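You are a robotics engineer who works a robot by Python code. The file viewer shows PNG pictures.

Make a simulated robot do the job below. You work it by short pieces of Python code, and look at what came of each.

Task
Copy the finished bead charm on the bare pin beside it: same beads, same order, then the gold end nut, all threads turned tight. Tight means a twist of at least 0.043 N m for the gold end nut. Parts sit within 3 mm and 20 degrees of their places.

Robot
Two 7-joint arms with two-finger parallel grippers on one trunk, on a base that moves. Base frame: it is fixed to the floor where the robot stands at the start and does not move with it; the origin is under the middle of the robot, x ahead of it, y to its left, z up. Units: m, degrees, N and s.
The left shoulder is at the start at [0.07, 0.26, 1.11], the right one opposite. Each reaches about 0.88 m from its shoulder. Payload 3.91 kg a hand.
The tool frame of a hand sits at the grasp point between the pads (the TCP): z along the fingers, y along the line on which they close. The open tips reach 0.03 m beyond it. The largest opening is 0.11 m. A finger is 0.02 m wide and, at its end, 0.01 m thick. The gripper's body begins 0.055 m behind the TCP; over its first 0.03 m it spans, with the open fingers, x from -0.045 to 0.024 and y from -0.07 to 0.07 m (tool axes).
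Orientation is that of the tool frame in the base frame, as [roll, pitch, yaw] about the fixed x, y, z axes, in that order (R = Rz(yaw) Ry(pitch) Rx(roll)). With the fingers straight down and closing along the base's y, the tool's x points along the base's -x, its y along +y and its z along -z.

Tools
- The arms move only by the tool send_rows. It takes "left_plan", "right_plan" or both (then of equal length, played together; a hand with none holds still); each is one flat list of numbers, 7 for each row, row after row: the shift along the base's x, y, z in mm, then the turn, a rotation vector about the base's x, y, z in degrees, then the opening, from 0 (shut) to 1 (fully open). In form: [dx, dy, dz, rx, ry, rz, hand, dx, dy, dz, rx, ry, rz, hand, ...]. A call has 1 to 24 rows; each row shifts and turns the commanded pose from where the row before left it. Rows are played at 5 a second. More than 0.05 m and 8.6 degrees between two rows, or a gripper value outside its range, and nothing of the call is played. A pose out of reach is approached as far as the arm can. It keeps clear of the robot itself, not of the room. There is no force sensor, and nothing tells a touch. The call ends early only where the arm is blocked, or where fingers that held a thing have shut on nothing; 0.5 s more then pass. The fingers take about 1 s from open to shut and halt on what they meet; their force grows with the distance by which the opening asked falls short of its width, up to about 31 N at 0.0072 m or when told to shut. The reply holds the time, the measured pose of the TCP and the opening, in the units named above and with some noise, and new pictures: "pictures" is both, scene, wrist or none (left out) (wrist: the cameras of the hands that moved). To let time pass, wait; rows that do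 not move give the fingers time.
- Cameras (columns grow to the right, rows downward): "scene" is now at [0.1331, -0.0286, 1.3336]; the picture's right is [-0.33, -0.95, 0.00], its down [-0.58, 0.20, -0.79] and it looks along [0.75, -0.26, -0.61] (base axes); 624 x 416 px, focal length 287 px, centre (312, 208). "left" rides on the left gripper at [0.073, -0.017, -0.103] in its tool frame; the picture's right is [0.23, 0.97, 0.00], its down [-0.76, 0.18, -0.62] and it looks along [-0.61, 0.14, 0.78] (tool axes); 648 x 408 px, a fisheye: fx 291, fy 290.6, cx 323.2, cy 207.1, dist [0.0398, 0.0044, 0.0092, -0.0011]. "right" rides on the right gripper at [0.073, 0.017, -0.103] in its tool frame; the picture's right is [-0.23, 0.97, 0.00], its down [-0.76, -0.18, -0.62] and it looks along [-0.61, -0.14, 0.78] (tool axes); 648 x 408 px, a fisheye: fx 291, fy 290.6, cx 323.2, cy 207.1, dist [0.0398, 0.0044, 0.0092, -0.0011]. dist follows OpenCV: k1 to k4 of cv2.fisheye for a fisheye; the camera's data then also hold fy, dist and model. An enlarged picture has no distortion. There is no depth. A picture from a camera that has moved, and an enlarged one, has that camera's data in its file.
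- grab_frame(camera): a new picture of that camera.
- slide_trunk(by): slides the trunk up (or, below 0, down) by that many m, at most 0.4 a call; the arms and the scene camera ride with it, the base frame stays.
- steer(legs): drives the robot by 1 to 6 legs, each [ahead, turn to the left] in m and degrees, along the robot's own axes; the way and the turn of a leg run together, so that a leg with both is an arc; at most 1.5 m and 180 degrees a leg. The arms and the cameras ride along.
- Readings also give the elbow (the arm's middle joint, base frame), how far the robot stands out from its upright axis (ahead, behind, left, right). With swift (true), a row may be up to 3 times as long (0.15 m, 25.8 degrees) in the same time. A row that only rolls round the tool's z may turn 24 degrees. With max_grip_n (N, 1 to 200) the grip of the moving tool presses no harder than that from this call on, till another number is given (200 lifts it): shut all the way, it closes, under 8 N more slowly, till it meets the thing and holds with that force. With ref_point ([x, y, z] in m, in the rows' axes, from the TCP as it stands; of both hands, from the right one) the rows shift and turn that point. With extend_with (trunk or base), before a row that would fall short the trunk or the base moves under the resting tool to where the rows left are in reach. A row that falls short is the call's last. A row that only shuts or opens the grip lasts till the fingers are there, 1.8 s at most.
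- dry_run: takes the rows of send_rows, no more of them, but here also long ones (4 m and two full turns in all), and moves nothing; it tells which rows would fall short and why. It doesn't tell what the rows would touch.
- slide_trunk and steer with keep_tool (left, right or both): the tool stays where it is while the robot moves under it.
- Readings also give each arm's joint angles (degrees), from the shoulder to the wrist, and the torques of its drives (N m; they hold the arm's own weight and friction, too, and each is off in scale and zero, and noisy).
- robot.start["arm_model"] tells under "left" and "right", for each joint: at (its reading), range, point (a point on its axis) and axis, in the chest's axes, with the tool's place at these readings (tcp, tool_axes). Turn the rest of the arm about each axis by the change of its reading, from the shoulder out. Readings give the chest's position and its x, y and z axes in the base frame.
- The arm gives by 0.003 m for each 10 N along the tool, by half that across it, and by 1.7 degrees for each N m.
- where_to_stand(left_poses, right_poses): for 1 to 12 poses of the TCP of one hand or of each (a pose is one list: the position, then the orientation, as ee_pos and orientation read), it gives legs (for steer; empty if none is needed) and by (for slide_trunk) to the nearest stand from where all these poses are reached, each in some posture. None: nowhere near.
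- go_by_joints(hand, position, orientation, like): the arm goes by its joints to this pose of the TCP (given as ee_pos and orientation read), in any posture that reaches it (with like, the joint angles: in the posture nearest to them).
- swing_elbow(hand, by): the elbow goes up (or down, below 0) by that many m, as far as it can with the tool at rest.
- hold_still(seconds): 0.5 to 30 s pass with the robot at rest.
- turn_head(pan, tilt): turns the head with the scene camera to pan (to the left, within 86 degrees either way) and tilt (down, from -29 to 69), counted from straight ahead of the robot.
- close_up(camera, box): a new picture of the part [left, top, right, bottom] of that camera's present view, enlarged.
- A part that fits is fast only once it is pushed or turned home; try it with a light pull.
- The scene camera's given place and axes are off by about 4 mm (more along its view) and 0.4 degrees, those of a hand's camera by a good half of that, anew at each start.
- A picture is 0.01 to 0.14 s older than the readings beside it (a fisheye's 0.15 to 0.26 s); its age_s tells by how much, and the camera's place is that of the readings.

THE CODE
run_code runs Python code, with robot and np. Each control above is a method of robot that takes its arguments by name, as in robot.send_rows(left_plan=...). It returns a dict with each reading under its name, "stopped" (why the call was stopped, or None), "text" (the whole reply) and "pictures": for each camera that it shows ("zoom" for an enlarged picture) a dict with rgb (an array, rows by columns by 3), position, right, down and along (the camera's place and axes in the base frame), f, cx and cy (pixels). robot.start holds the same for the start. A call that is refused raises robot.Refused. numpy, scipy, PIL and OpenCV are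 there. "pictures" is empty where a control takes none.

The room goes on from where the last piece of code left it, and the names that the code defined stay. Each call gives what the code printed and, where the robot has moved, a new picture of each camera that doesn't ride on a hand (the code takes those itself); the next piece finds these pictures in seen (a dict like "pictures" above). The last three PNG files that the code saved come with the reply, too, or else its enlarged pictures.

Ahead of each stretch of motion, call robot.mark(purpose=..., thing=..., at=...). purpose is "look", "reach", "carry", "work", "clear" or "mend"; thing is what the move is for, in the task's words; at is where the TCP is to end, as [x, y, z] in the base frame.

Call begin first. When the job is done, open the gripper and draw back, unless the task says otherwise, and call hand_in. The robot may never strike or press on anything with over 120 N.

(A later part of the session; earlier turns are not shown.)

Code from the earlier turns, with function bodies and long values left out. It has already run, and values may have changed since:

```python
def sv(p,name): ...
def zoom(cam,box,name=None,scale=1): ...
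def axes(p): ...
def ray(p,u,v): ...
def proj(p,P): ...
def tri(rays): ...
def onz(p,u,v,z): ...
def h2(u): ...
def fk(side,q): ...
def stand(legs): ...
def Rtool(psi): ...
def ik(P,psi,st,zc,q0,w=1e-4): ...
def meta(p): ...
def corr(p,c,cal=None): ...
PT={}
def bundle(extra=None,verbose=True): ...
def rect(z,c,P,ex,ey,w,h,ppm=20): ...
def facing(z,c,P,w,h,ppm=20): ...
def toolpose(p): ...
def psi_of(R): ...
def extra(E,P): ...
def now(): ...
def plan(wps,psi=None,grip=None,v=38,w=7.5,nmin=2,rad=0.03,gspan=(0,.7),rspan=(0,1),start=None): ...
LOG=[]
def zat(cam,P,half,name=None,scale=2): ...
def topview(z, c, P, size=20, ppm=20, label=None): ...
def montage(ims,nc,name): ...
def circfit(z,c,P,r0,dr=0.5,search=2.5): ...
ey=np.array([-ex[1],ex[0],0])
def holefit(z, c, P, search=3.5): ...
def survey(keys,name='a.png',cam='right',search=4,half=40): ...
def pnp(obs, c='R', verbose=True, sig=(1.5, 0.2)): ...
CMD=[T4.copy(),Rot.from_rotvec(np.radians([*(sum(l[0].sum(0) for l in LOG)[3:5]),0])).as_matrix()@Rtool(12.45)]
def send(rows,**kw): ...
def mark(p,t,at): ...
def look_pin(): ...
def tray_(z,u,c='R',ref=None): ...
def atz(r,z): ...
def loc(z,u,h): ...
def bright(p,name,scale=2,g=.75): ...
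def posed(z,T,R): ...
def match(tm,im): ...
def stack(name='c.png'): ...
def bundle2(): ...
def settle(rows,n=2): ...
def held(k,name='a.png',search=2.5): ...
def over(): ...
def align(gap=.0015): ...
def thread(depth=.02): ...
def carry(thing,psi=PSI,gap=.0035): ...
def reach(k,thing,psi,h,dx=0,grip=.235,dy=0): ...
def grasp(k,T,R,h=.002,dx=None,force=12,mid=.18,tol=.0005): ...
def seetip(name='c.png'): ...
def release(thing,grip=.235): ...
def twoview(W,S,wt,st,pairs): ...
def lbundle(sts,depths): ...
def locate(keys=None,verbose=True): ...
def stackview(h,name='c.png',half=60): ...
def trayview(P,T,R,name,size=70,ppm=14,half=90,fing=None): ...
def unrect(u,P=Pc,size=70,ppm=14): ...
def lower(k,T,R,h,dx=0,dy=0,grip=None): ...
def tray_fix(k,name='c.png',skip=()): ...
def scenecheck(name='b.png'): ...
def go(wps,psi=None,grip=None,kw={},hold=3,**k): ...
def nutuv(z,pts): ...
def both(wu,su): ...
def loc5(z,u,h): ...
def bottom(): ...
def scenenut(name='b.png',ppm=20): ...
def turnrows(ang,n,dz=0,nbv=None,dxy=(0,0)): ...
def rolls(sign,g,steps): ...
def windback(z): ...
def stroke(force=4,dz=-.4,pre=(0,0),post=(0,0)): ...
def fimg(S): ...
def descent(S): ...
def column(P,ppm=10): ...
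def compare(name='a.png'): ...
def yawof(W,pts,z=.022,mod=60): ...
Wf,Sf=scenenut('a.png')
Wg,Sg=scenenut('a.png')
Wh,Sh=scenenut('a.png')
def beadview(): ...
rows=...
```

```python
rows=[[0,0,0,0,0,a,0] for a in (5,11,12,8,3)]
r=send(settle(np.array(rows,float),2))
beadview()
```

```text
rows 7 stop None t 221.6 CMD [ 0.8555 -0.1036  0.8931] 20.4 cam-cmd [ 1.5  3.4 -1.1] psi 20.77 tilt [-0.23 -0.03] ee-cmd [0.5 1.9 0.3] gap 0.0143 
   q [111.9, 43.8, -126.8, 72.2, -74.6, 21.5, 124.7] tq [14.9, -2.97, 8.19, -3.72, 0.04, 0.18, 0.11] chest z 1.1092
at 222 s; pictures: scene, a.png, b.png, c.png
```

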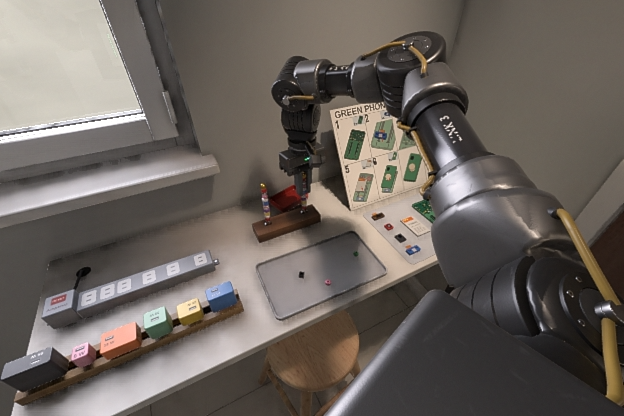

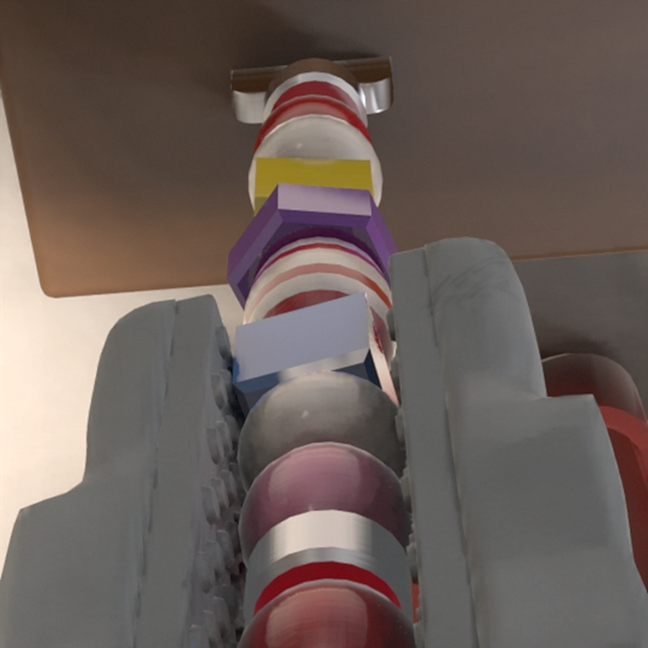

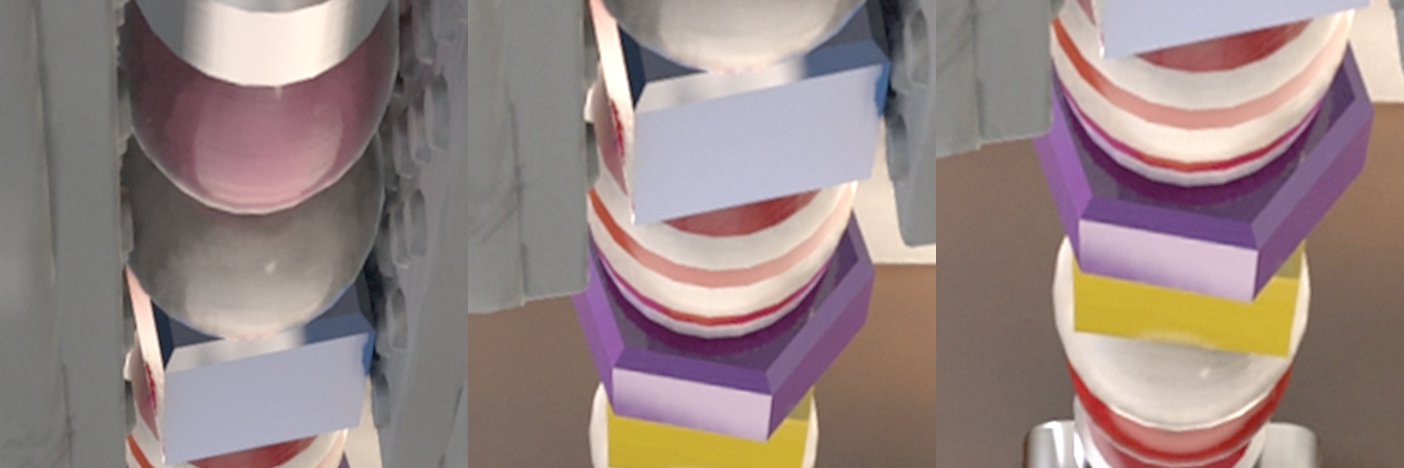

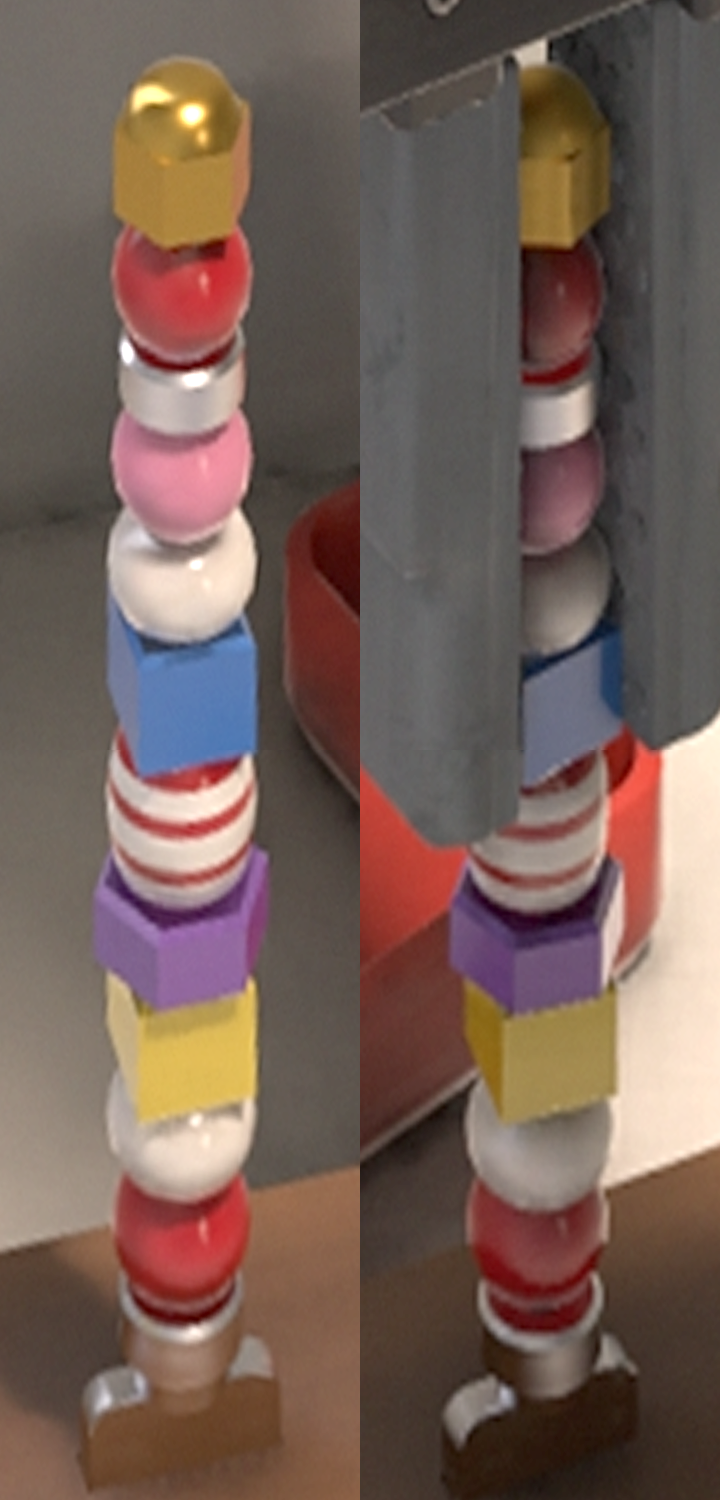

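```python
for i,(rows,r,T,R,c,cR) in enumerate(LOG[-18:]):
    print(len(LOG)-18+i,'t',r['clock'],'CMD',c,'psi %.1f'%psi_of(cR),'meas %.1f'%psi_of(R),'gap',r['right_finger_gap'],'tq7',r['right_joint torques'][6],'sum rz',rows[:,5].sum().round(1),'grip',rows[-1,6])
print(LOG[-1][1]['text'])
scenenut('a.png')
```

```text
84 t 194.5 CMD [ 0.8549 -0.1042  0.9451] psi -4.6 meas -4.1 gap 0.0134 tq7 0.14 sum rz -1.2 grip 0.0
85 t 194.9 CMD [ 0.8549 -0.1042  0.9451] psi -5.8 meas -5.1 gap 0.0134 tq7 0.15 sum rz -1.2 grip 0.0
86 t 195.6 CMD [ 0.8549 -0.1042  0.9451] psi -7.0 meas -6.6 gap 0.0131 tq7 0.14 sum rz -1.2 grip 0.0
87 t 196.3 CMD [ 0.8549 -0.1042  0.9451] psi -8.2 meas -7.7 gap 0.0129 tq7 0.14 sum rz -1.2 grip 0.0
88 t 196.9 CMD [ 0.8549 -0.1042  0.9451] psi -9.4 meas -8.9 gap 0.013 tq7 0.17 sum rz -1.2 grip 0.0
89 t 197.8 CMD [ 0.8549 -0.1042  0.9451] psi -10.6 meas -10.0 gap 0.013 tq7 0.14 sum rz -1.2 grip 0.0
90 t 201.1 CMD [ 0.8549 -0.1042  0.9451] psi 11.6 meas 12.0 gap 0.0115 tq7 0.11 sum rz 22.2 grip 0.0
91 t 201.9 CMD [ 0.8549 -0.1042  0.9451] psi 8.6 meas 9.3 gap 0.0115 tq7 0.21 sum rz -3.0 grip 0.0
92 t 202.4 CMD [ 0.8549 -0.1042  0.9451] psi 7.1 meas 7.6 gap 0.0118 tq7 0.21 sum rz -1.5 grip 0.0
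93 t 202.8 CMD [ 0.8549 -0.1042  0.9451] psi 5.6 meas 6.4 gap 0.0119 tq7 0.16 sum rz -1.5 grip 0.0
94 t 203.4 CMD [ 0.8549 -0.1042  0.9451] psi 5.6 meas 6.0 gap 0.0279 tq7 0.05 sum rz 0.0 grip 0.25
95 t 205.1 CMD [ 0.8555 -0.1035  0.895 ] psi 20.0 meas 20.4 gap 0.0279 tq7 0.1 sum rz 14.4 grip 0.25
96 t 208.3 CMD [ 0.8555 -0.1033  0.8947] psi -18.0 meas -17.7 gap 0.0166 tq7 0.09 sum rz -38.0 grip 0.0
97 t 211.8 CMD [ 0.8555 -0.1037  0.8931] psi -18.0 meas -17.6 gap 0.0166 tq7 0.13 sum rz -0.0 grip 0.0
98 t 213.5 CMD [ 0.8555 -0.1037  0.8963] psi 12.0 meas 12.6 gap 0.0166 tq7 0.12 sum rz 30.0 grip 0.0
99 t 215.9 CMD [ 0.8555 -0.1036  0.8932] psi -18.6 meas -18.3 gap 0.0166 tq7 0.04 sum rz -30.6 grip 0.0
100 t 219.9 CMD [ 0.8555 -0.1036  0.8931] psi -18.6 meas -18.3 gap 0.0166 tq7 0.07 sum rz 0.0 grip 0.0
101 t 221.6 CMD [ 0.8555 -0.1036  0.8931] psi 20.4 meas 20.8 gap 0.0143 tq7 0.11 sum rz 39.0 grip 0.0
clock: 221.6
left_ee_pos: [0.5128, 0.5225, 1.1196]
left_orientation: [-179.9, 0.0, -150.7]
left_finger_gap: 0.1103
left_joint angles: [133.9, 13.4, -129.1, 69.3, -83.9, 48.4, 133.3]
left_joint torques: [23.11, -2.25, 5.78, -3.27, -0.33, -0.04, 0.08]
left_elbow: [0.2644, 0.4846, 1.3563]
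right_ee_pos: [0.856, -0.1017, 0.8934]
right_orientation: [179.8, -0.2, -159.3]
right_finger_gap: 0.0143
right_joint angles: [111.9, 43.8, -126.8, 72.2, -74.6, 21.5, 124.7]
right_joint torques: [14.9, -2.97, 8.19, -3.72, 0.04, 0.18, 0.11]
right_elbow: [0.6646, -0.2425, 1.1998]
right joints allow a turn about the tool's z of: [50.0, -300.0]
trunk travel left (down, up): [-0.62, 0.32]
robot x, y, heading: [0.1157, 0.0312, 29.6]
stands out: [0.642, 0.284, 0.408, 0.584]
chest position: [0.1159, 0.0308, 1.1092]
chest axes: [[0.8719, 0.4897, -0.0002], [-0.4897, 0.8719, 0.0001], [0.0002, 0.0, 1.0]]
head pan, tilt: [-44.1, 40.1]
at 222 s; pictures: a.png
```

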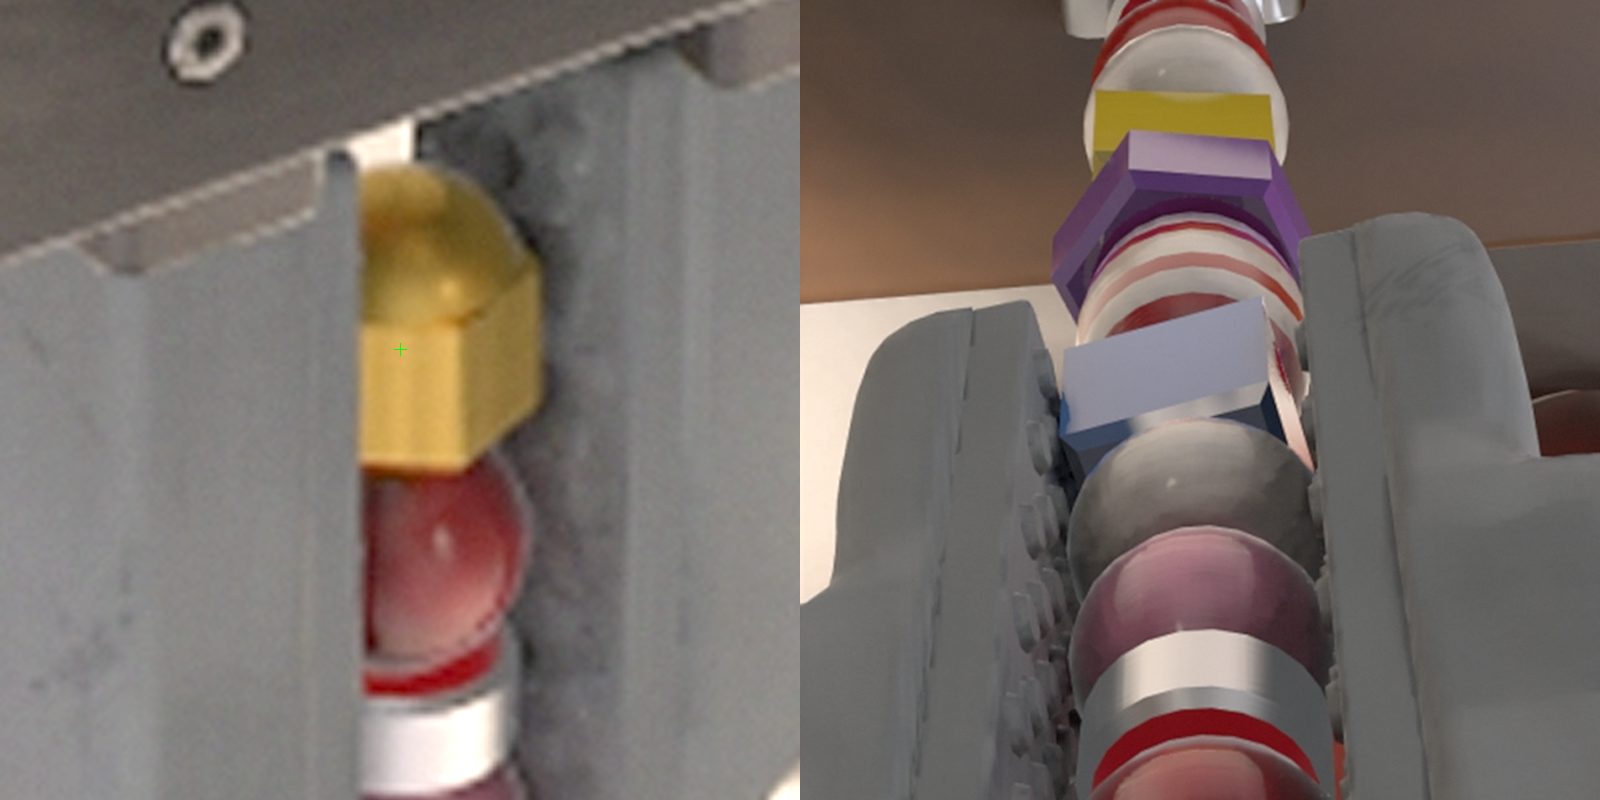

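```python
mark('clear','bead charm',[0.72,-0.15,1.06])
r=send([[0,0,0.8,0,0,0,.14],[0,0,0.7,0,0,0,.28],[0,0,0,0,0,0,.36]])
compare('a.png')
```

```text
rows 3 stop None t 222.6 CMD [ 0.8555 -0.1036  0.8946] 20.4 cam-cmd [ 0.8  3.9 -2.5] psi 20.69 tilt [-0.21  0.  ] ee-cmd [ 1.1  1.9 -1.8] gap 0.0392 
   q [111.9, 43.6, -126.8, 71.8, -74.7, 21.7, 124.6] tq [14.88, -3.42, 8.13, -3.38, 0.07, 0.07, 0.09] chest z 1.1093
at 223 s; pictures: scene, a.png
```

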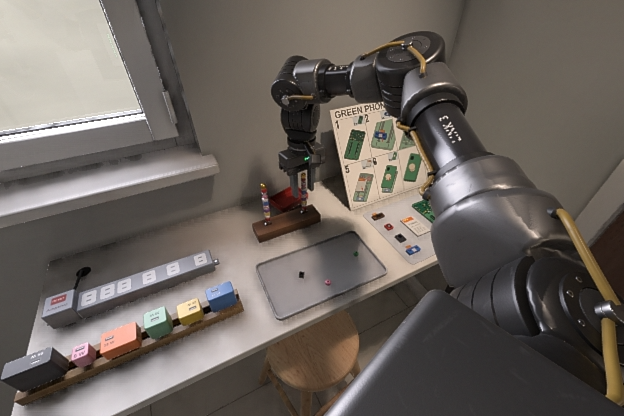

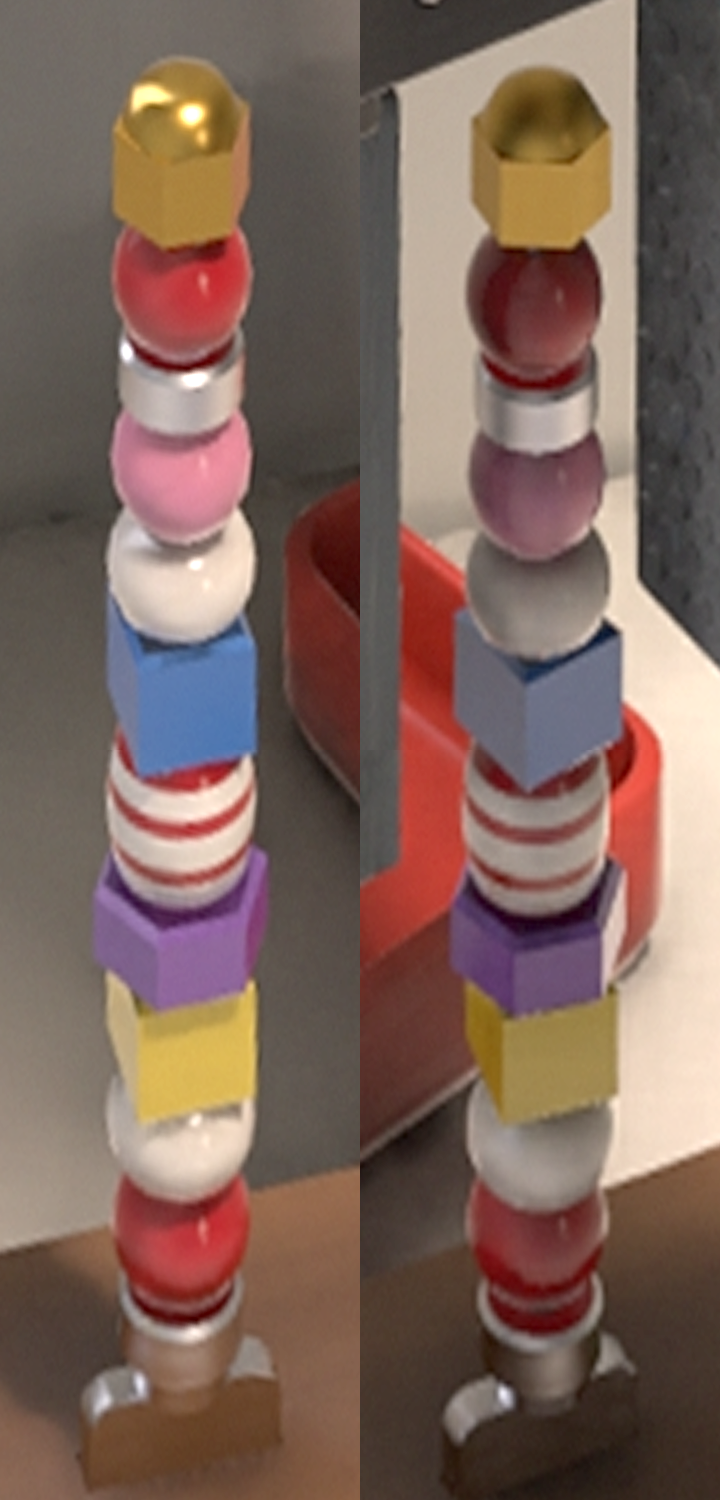

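```python
Sn=zat('scene',PT['tip'],18); C=PT['tip']+[0,0,-.003]
ims=[]
for s_ in (Sf,Sg,Sh,Sn):
    im=facing(s_,'S',C,22,26,20).astype(float); ims.append(np.clip(255*(im/np.percentile(im,99.5))**.7,0,255).astype(np.uint8))
montage(ims,4,'a.png')
montage([np.clip(255*(w['rgb']/np.percentile(w['rgb'],99.7))**.75,0,255).astype(np.uint8) for w in (Wg,Wh)],2,'b.png')
```

```text
at 223 s; pictures: a.png, b.png
```

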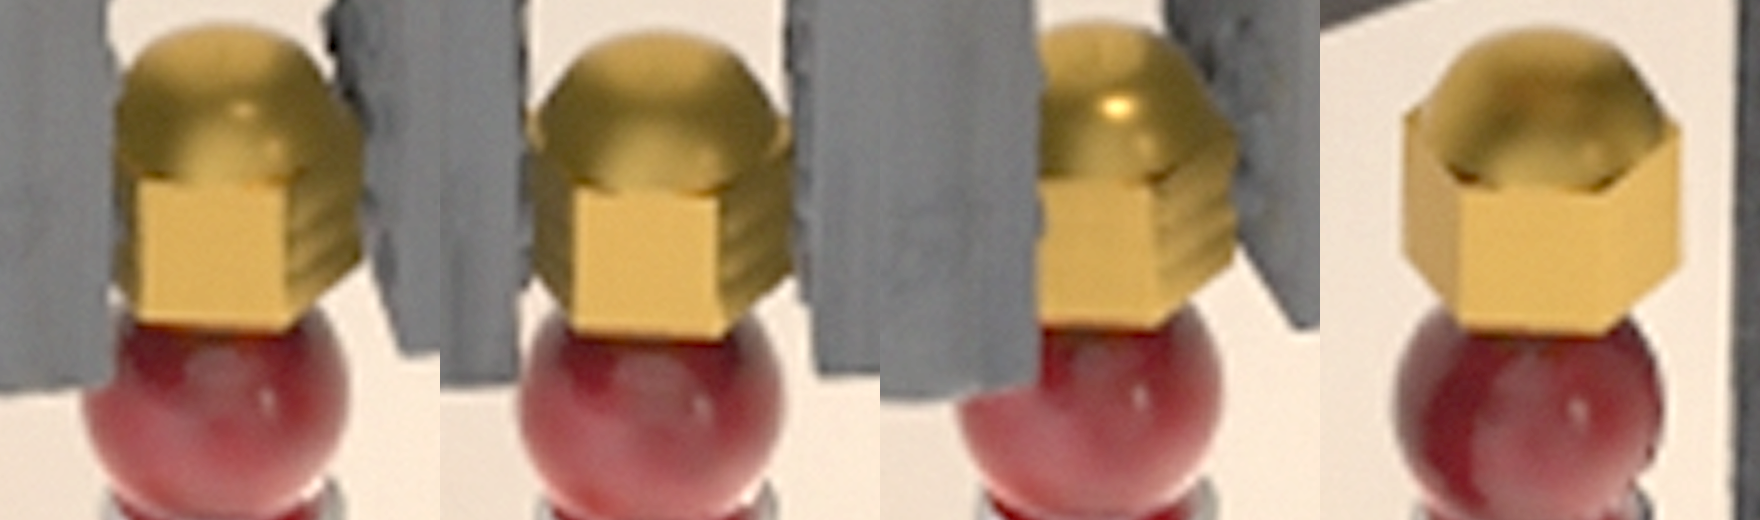

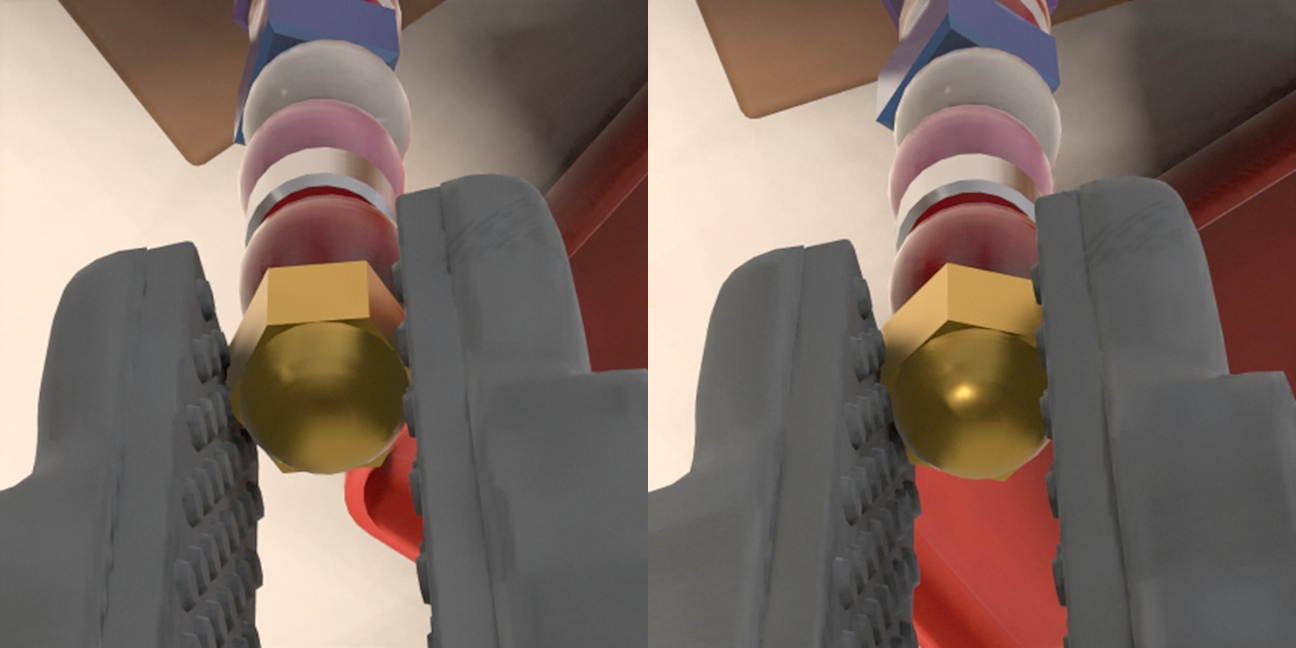

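```python
mark('clear','bead charm',[0.72,-0.17,1.07])
r=go([[0.8555,-0.1036,1.01],[0.72,-0.17,1.07]],None,1.0,hold=1,gspan=(.2,.9))
compare('a.png')
Z=zat('scene',np.array([0.80,-0.08,0.80]),75); bright(Z,'b.png',2)
Wz=zat('right',PT['tip']+0.055*ey+[0,0,-.06],95); bright(Wz,'c.png',2)
```

```text
rows 11 stop None t 225.1 CMD [ 0.72 -0.17  1.07] 20.4 cam-cmd [ 0.4  1.4 -0.5] psi 20.77 tilt [0.   0.01] ee-cmd [ 2.1  1.1 -0.2] gap 0.1099 
   q [155.5, 51.3, -145.0, 106.0, -83.6, 34.5, 136.3] tq [8.83, -9.91, 8.43, -5.45, -0.02, 0.12, 0.05] chest z 1.1108
at 225 s; pictures: scene, a.png, b.png, c.png
```

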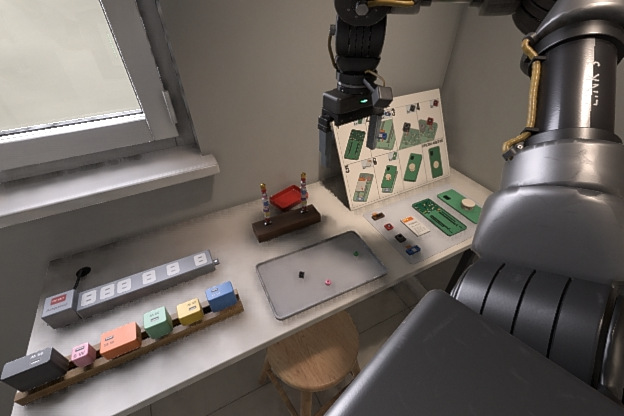

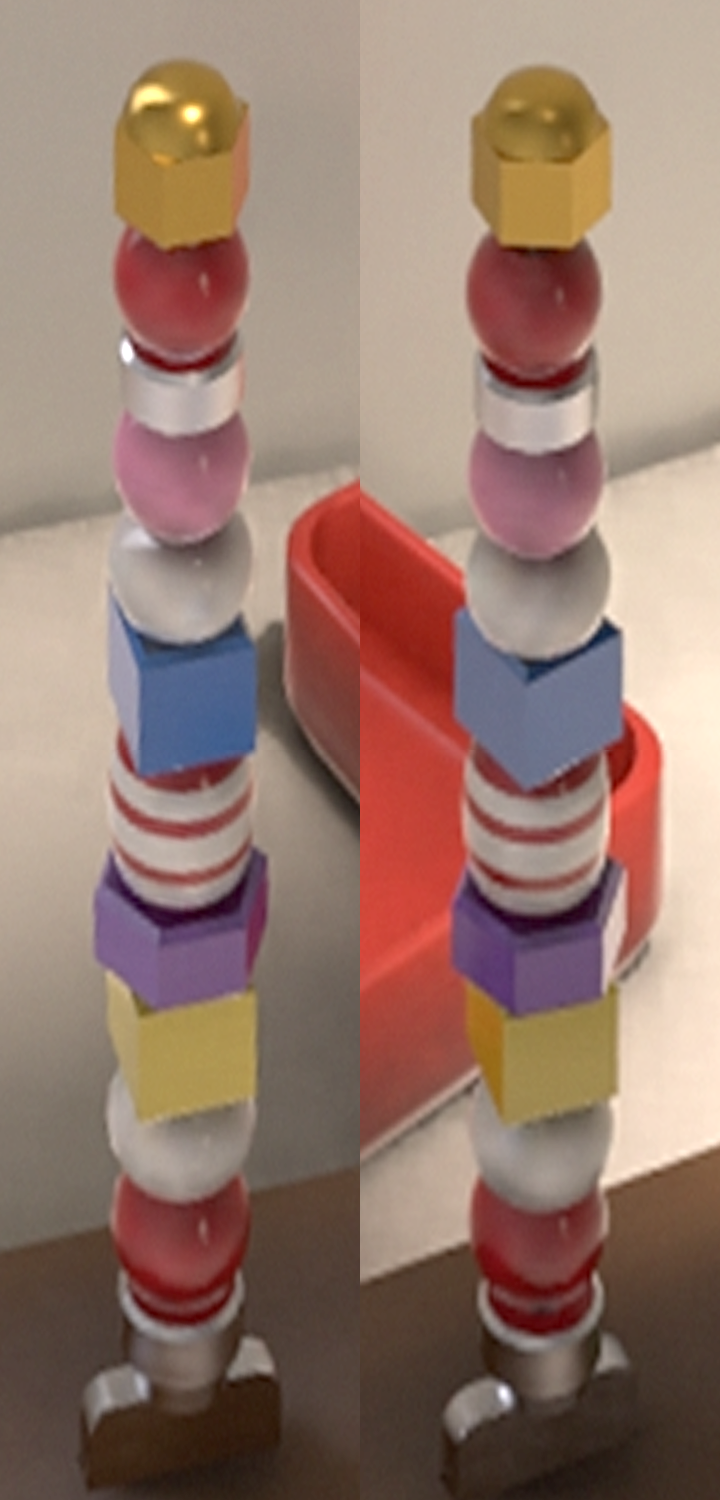

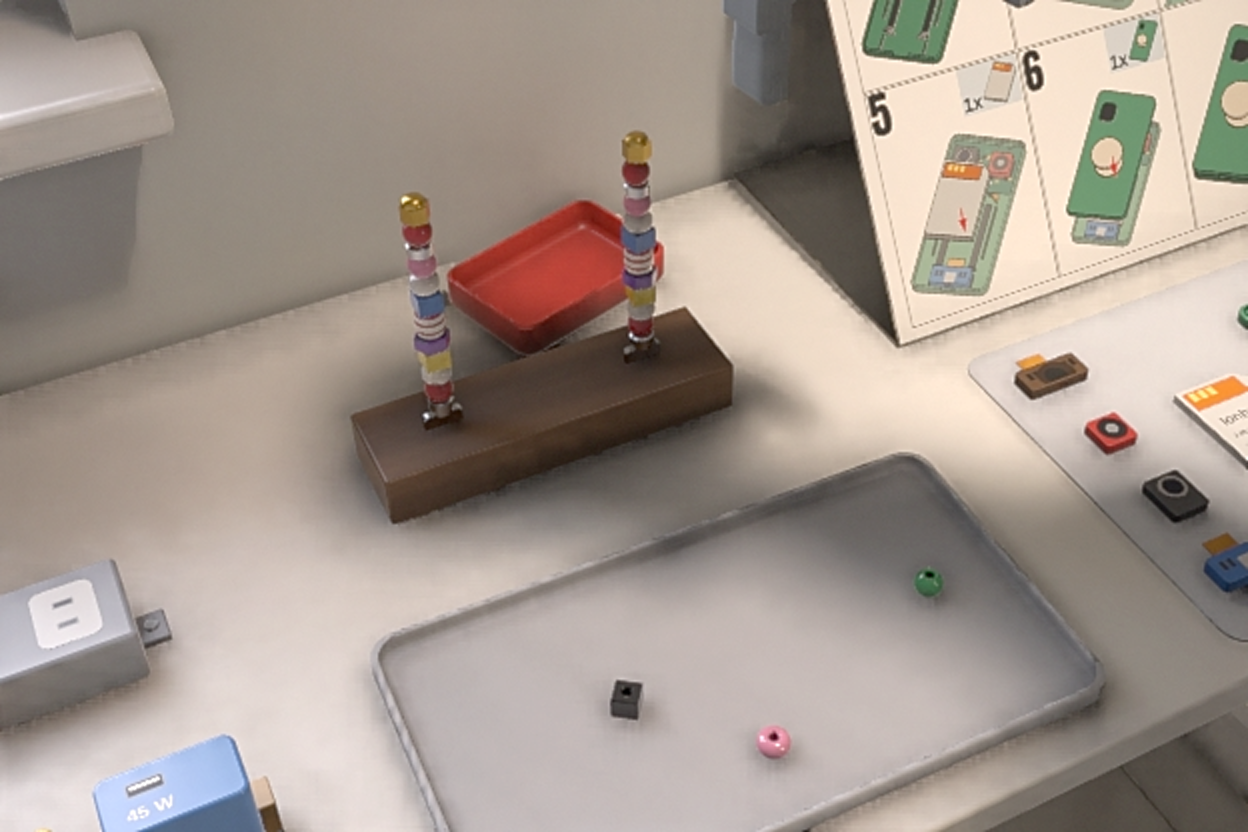

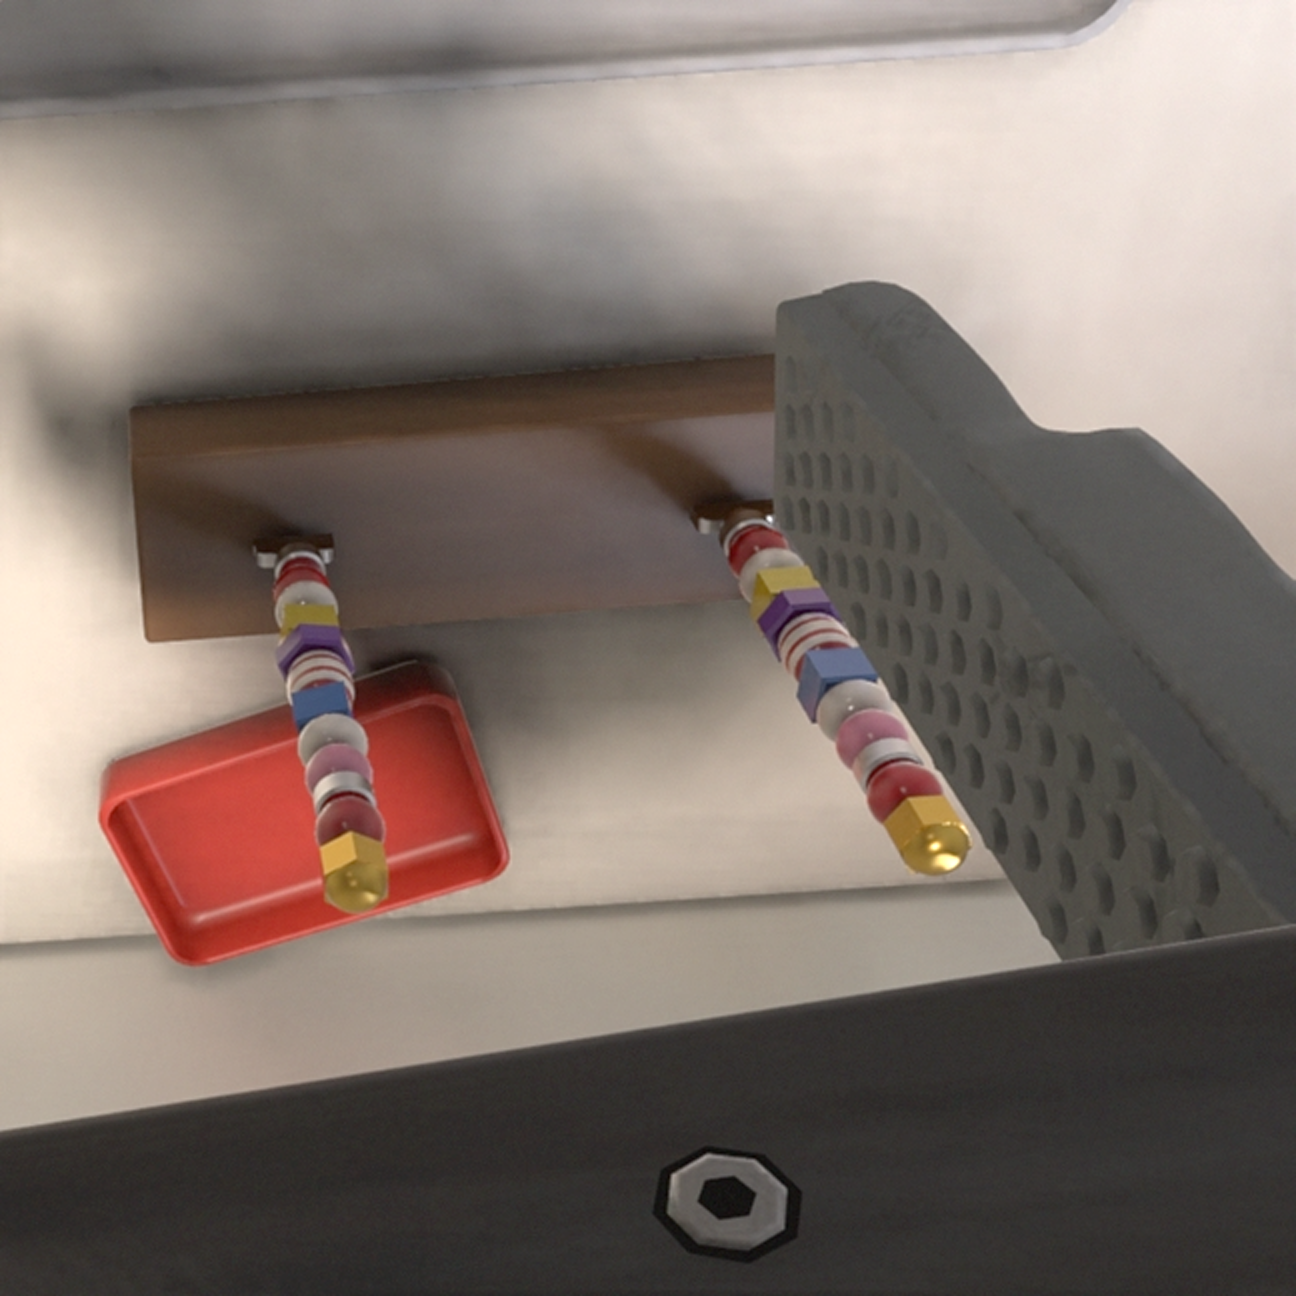

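Request:
hand_in()

```text
Handed in.
```

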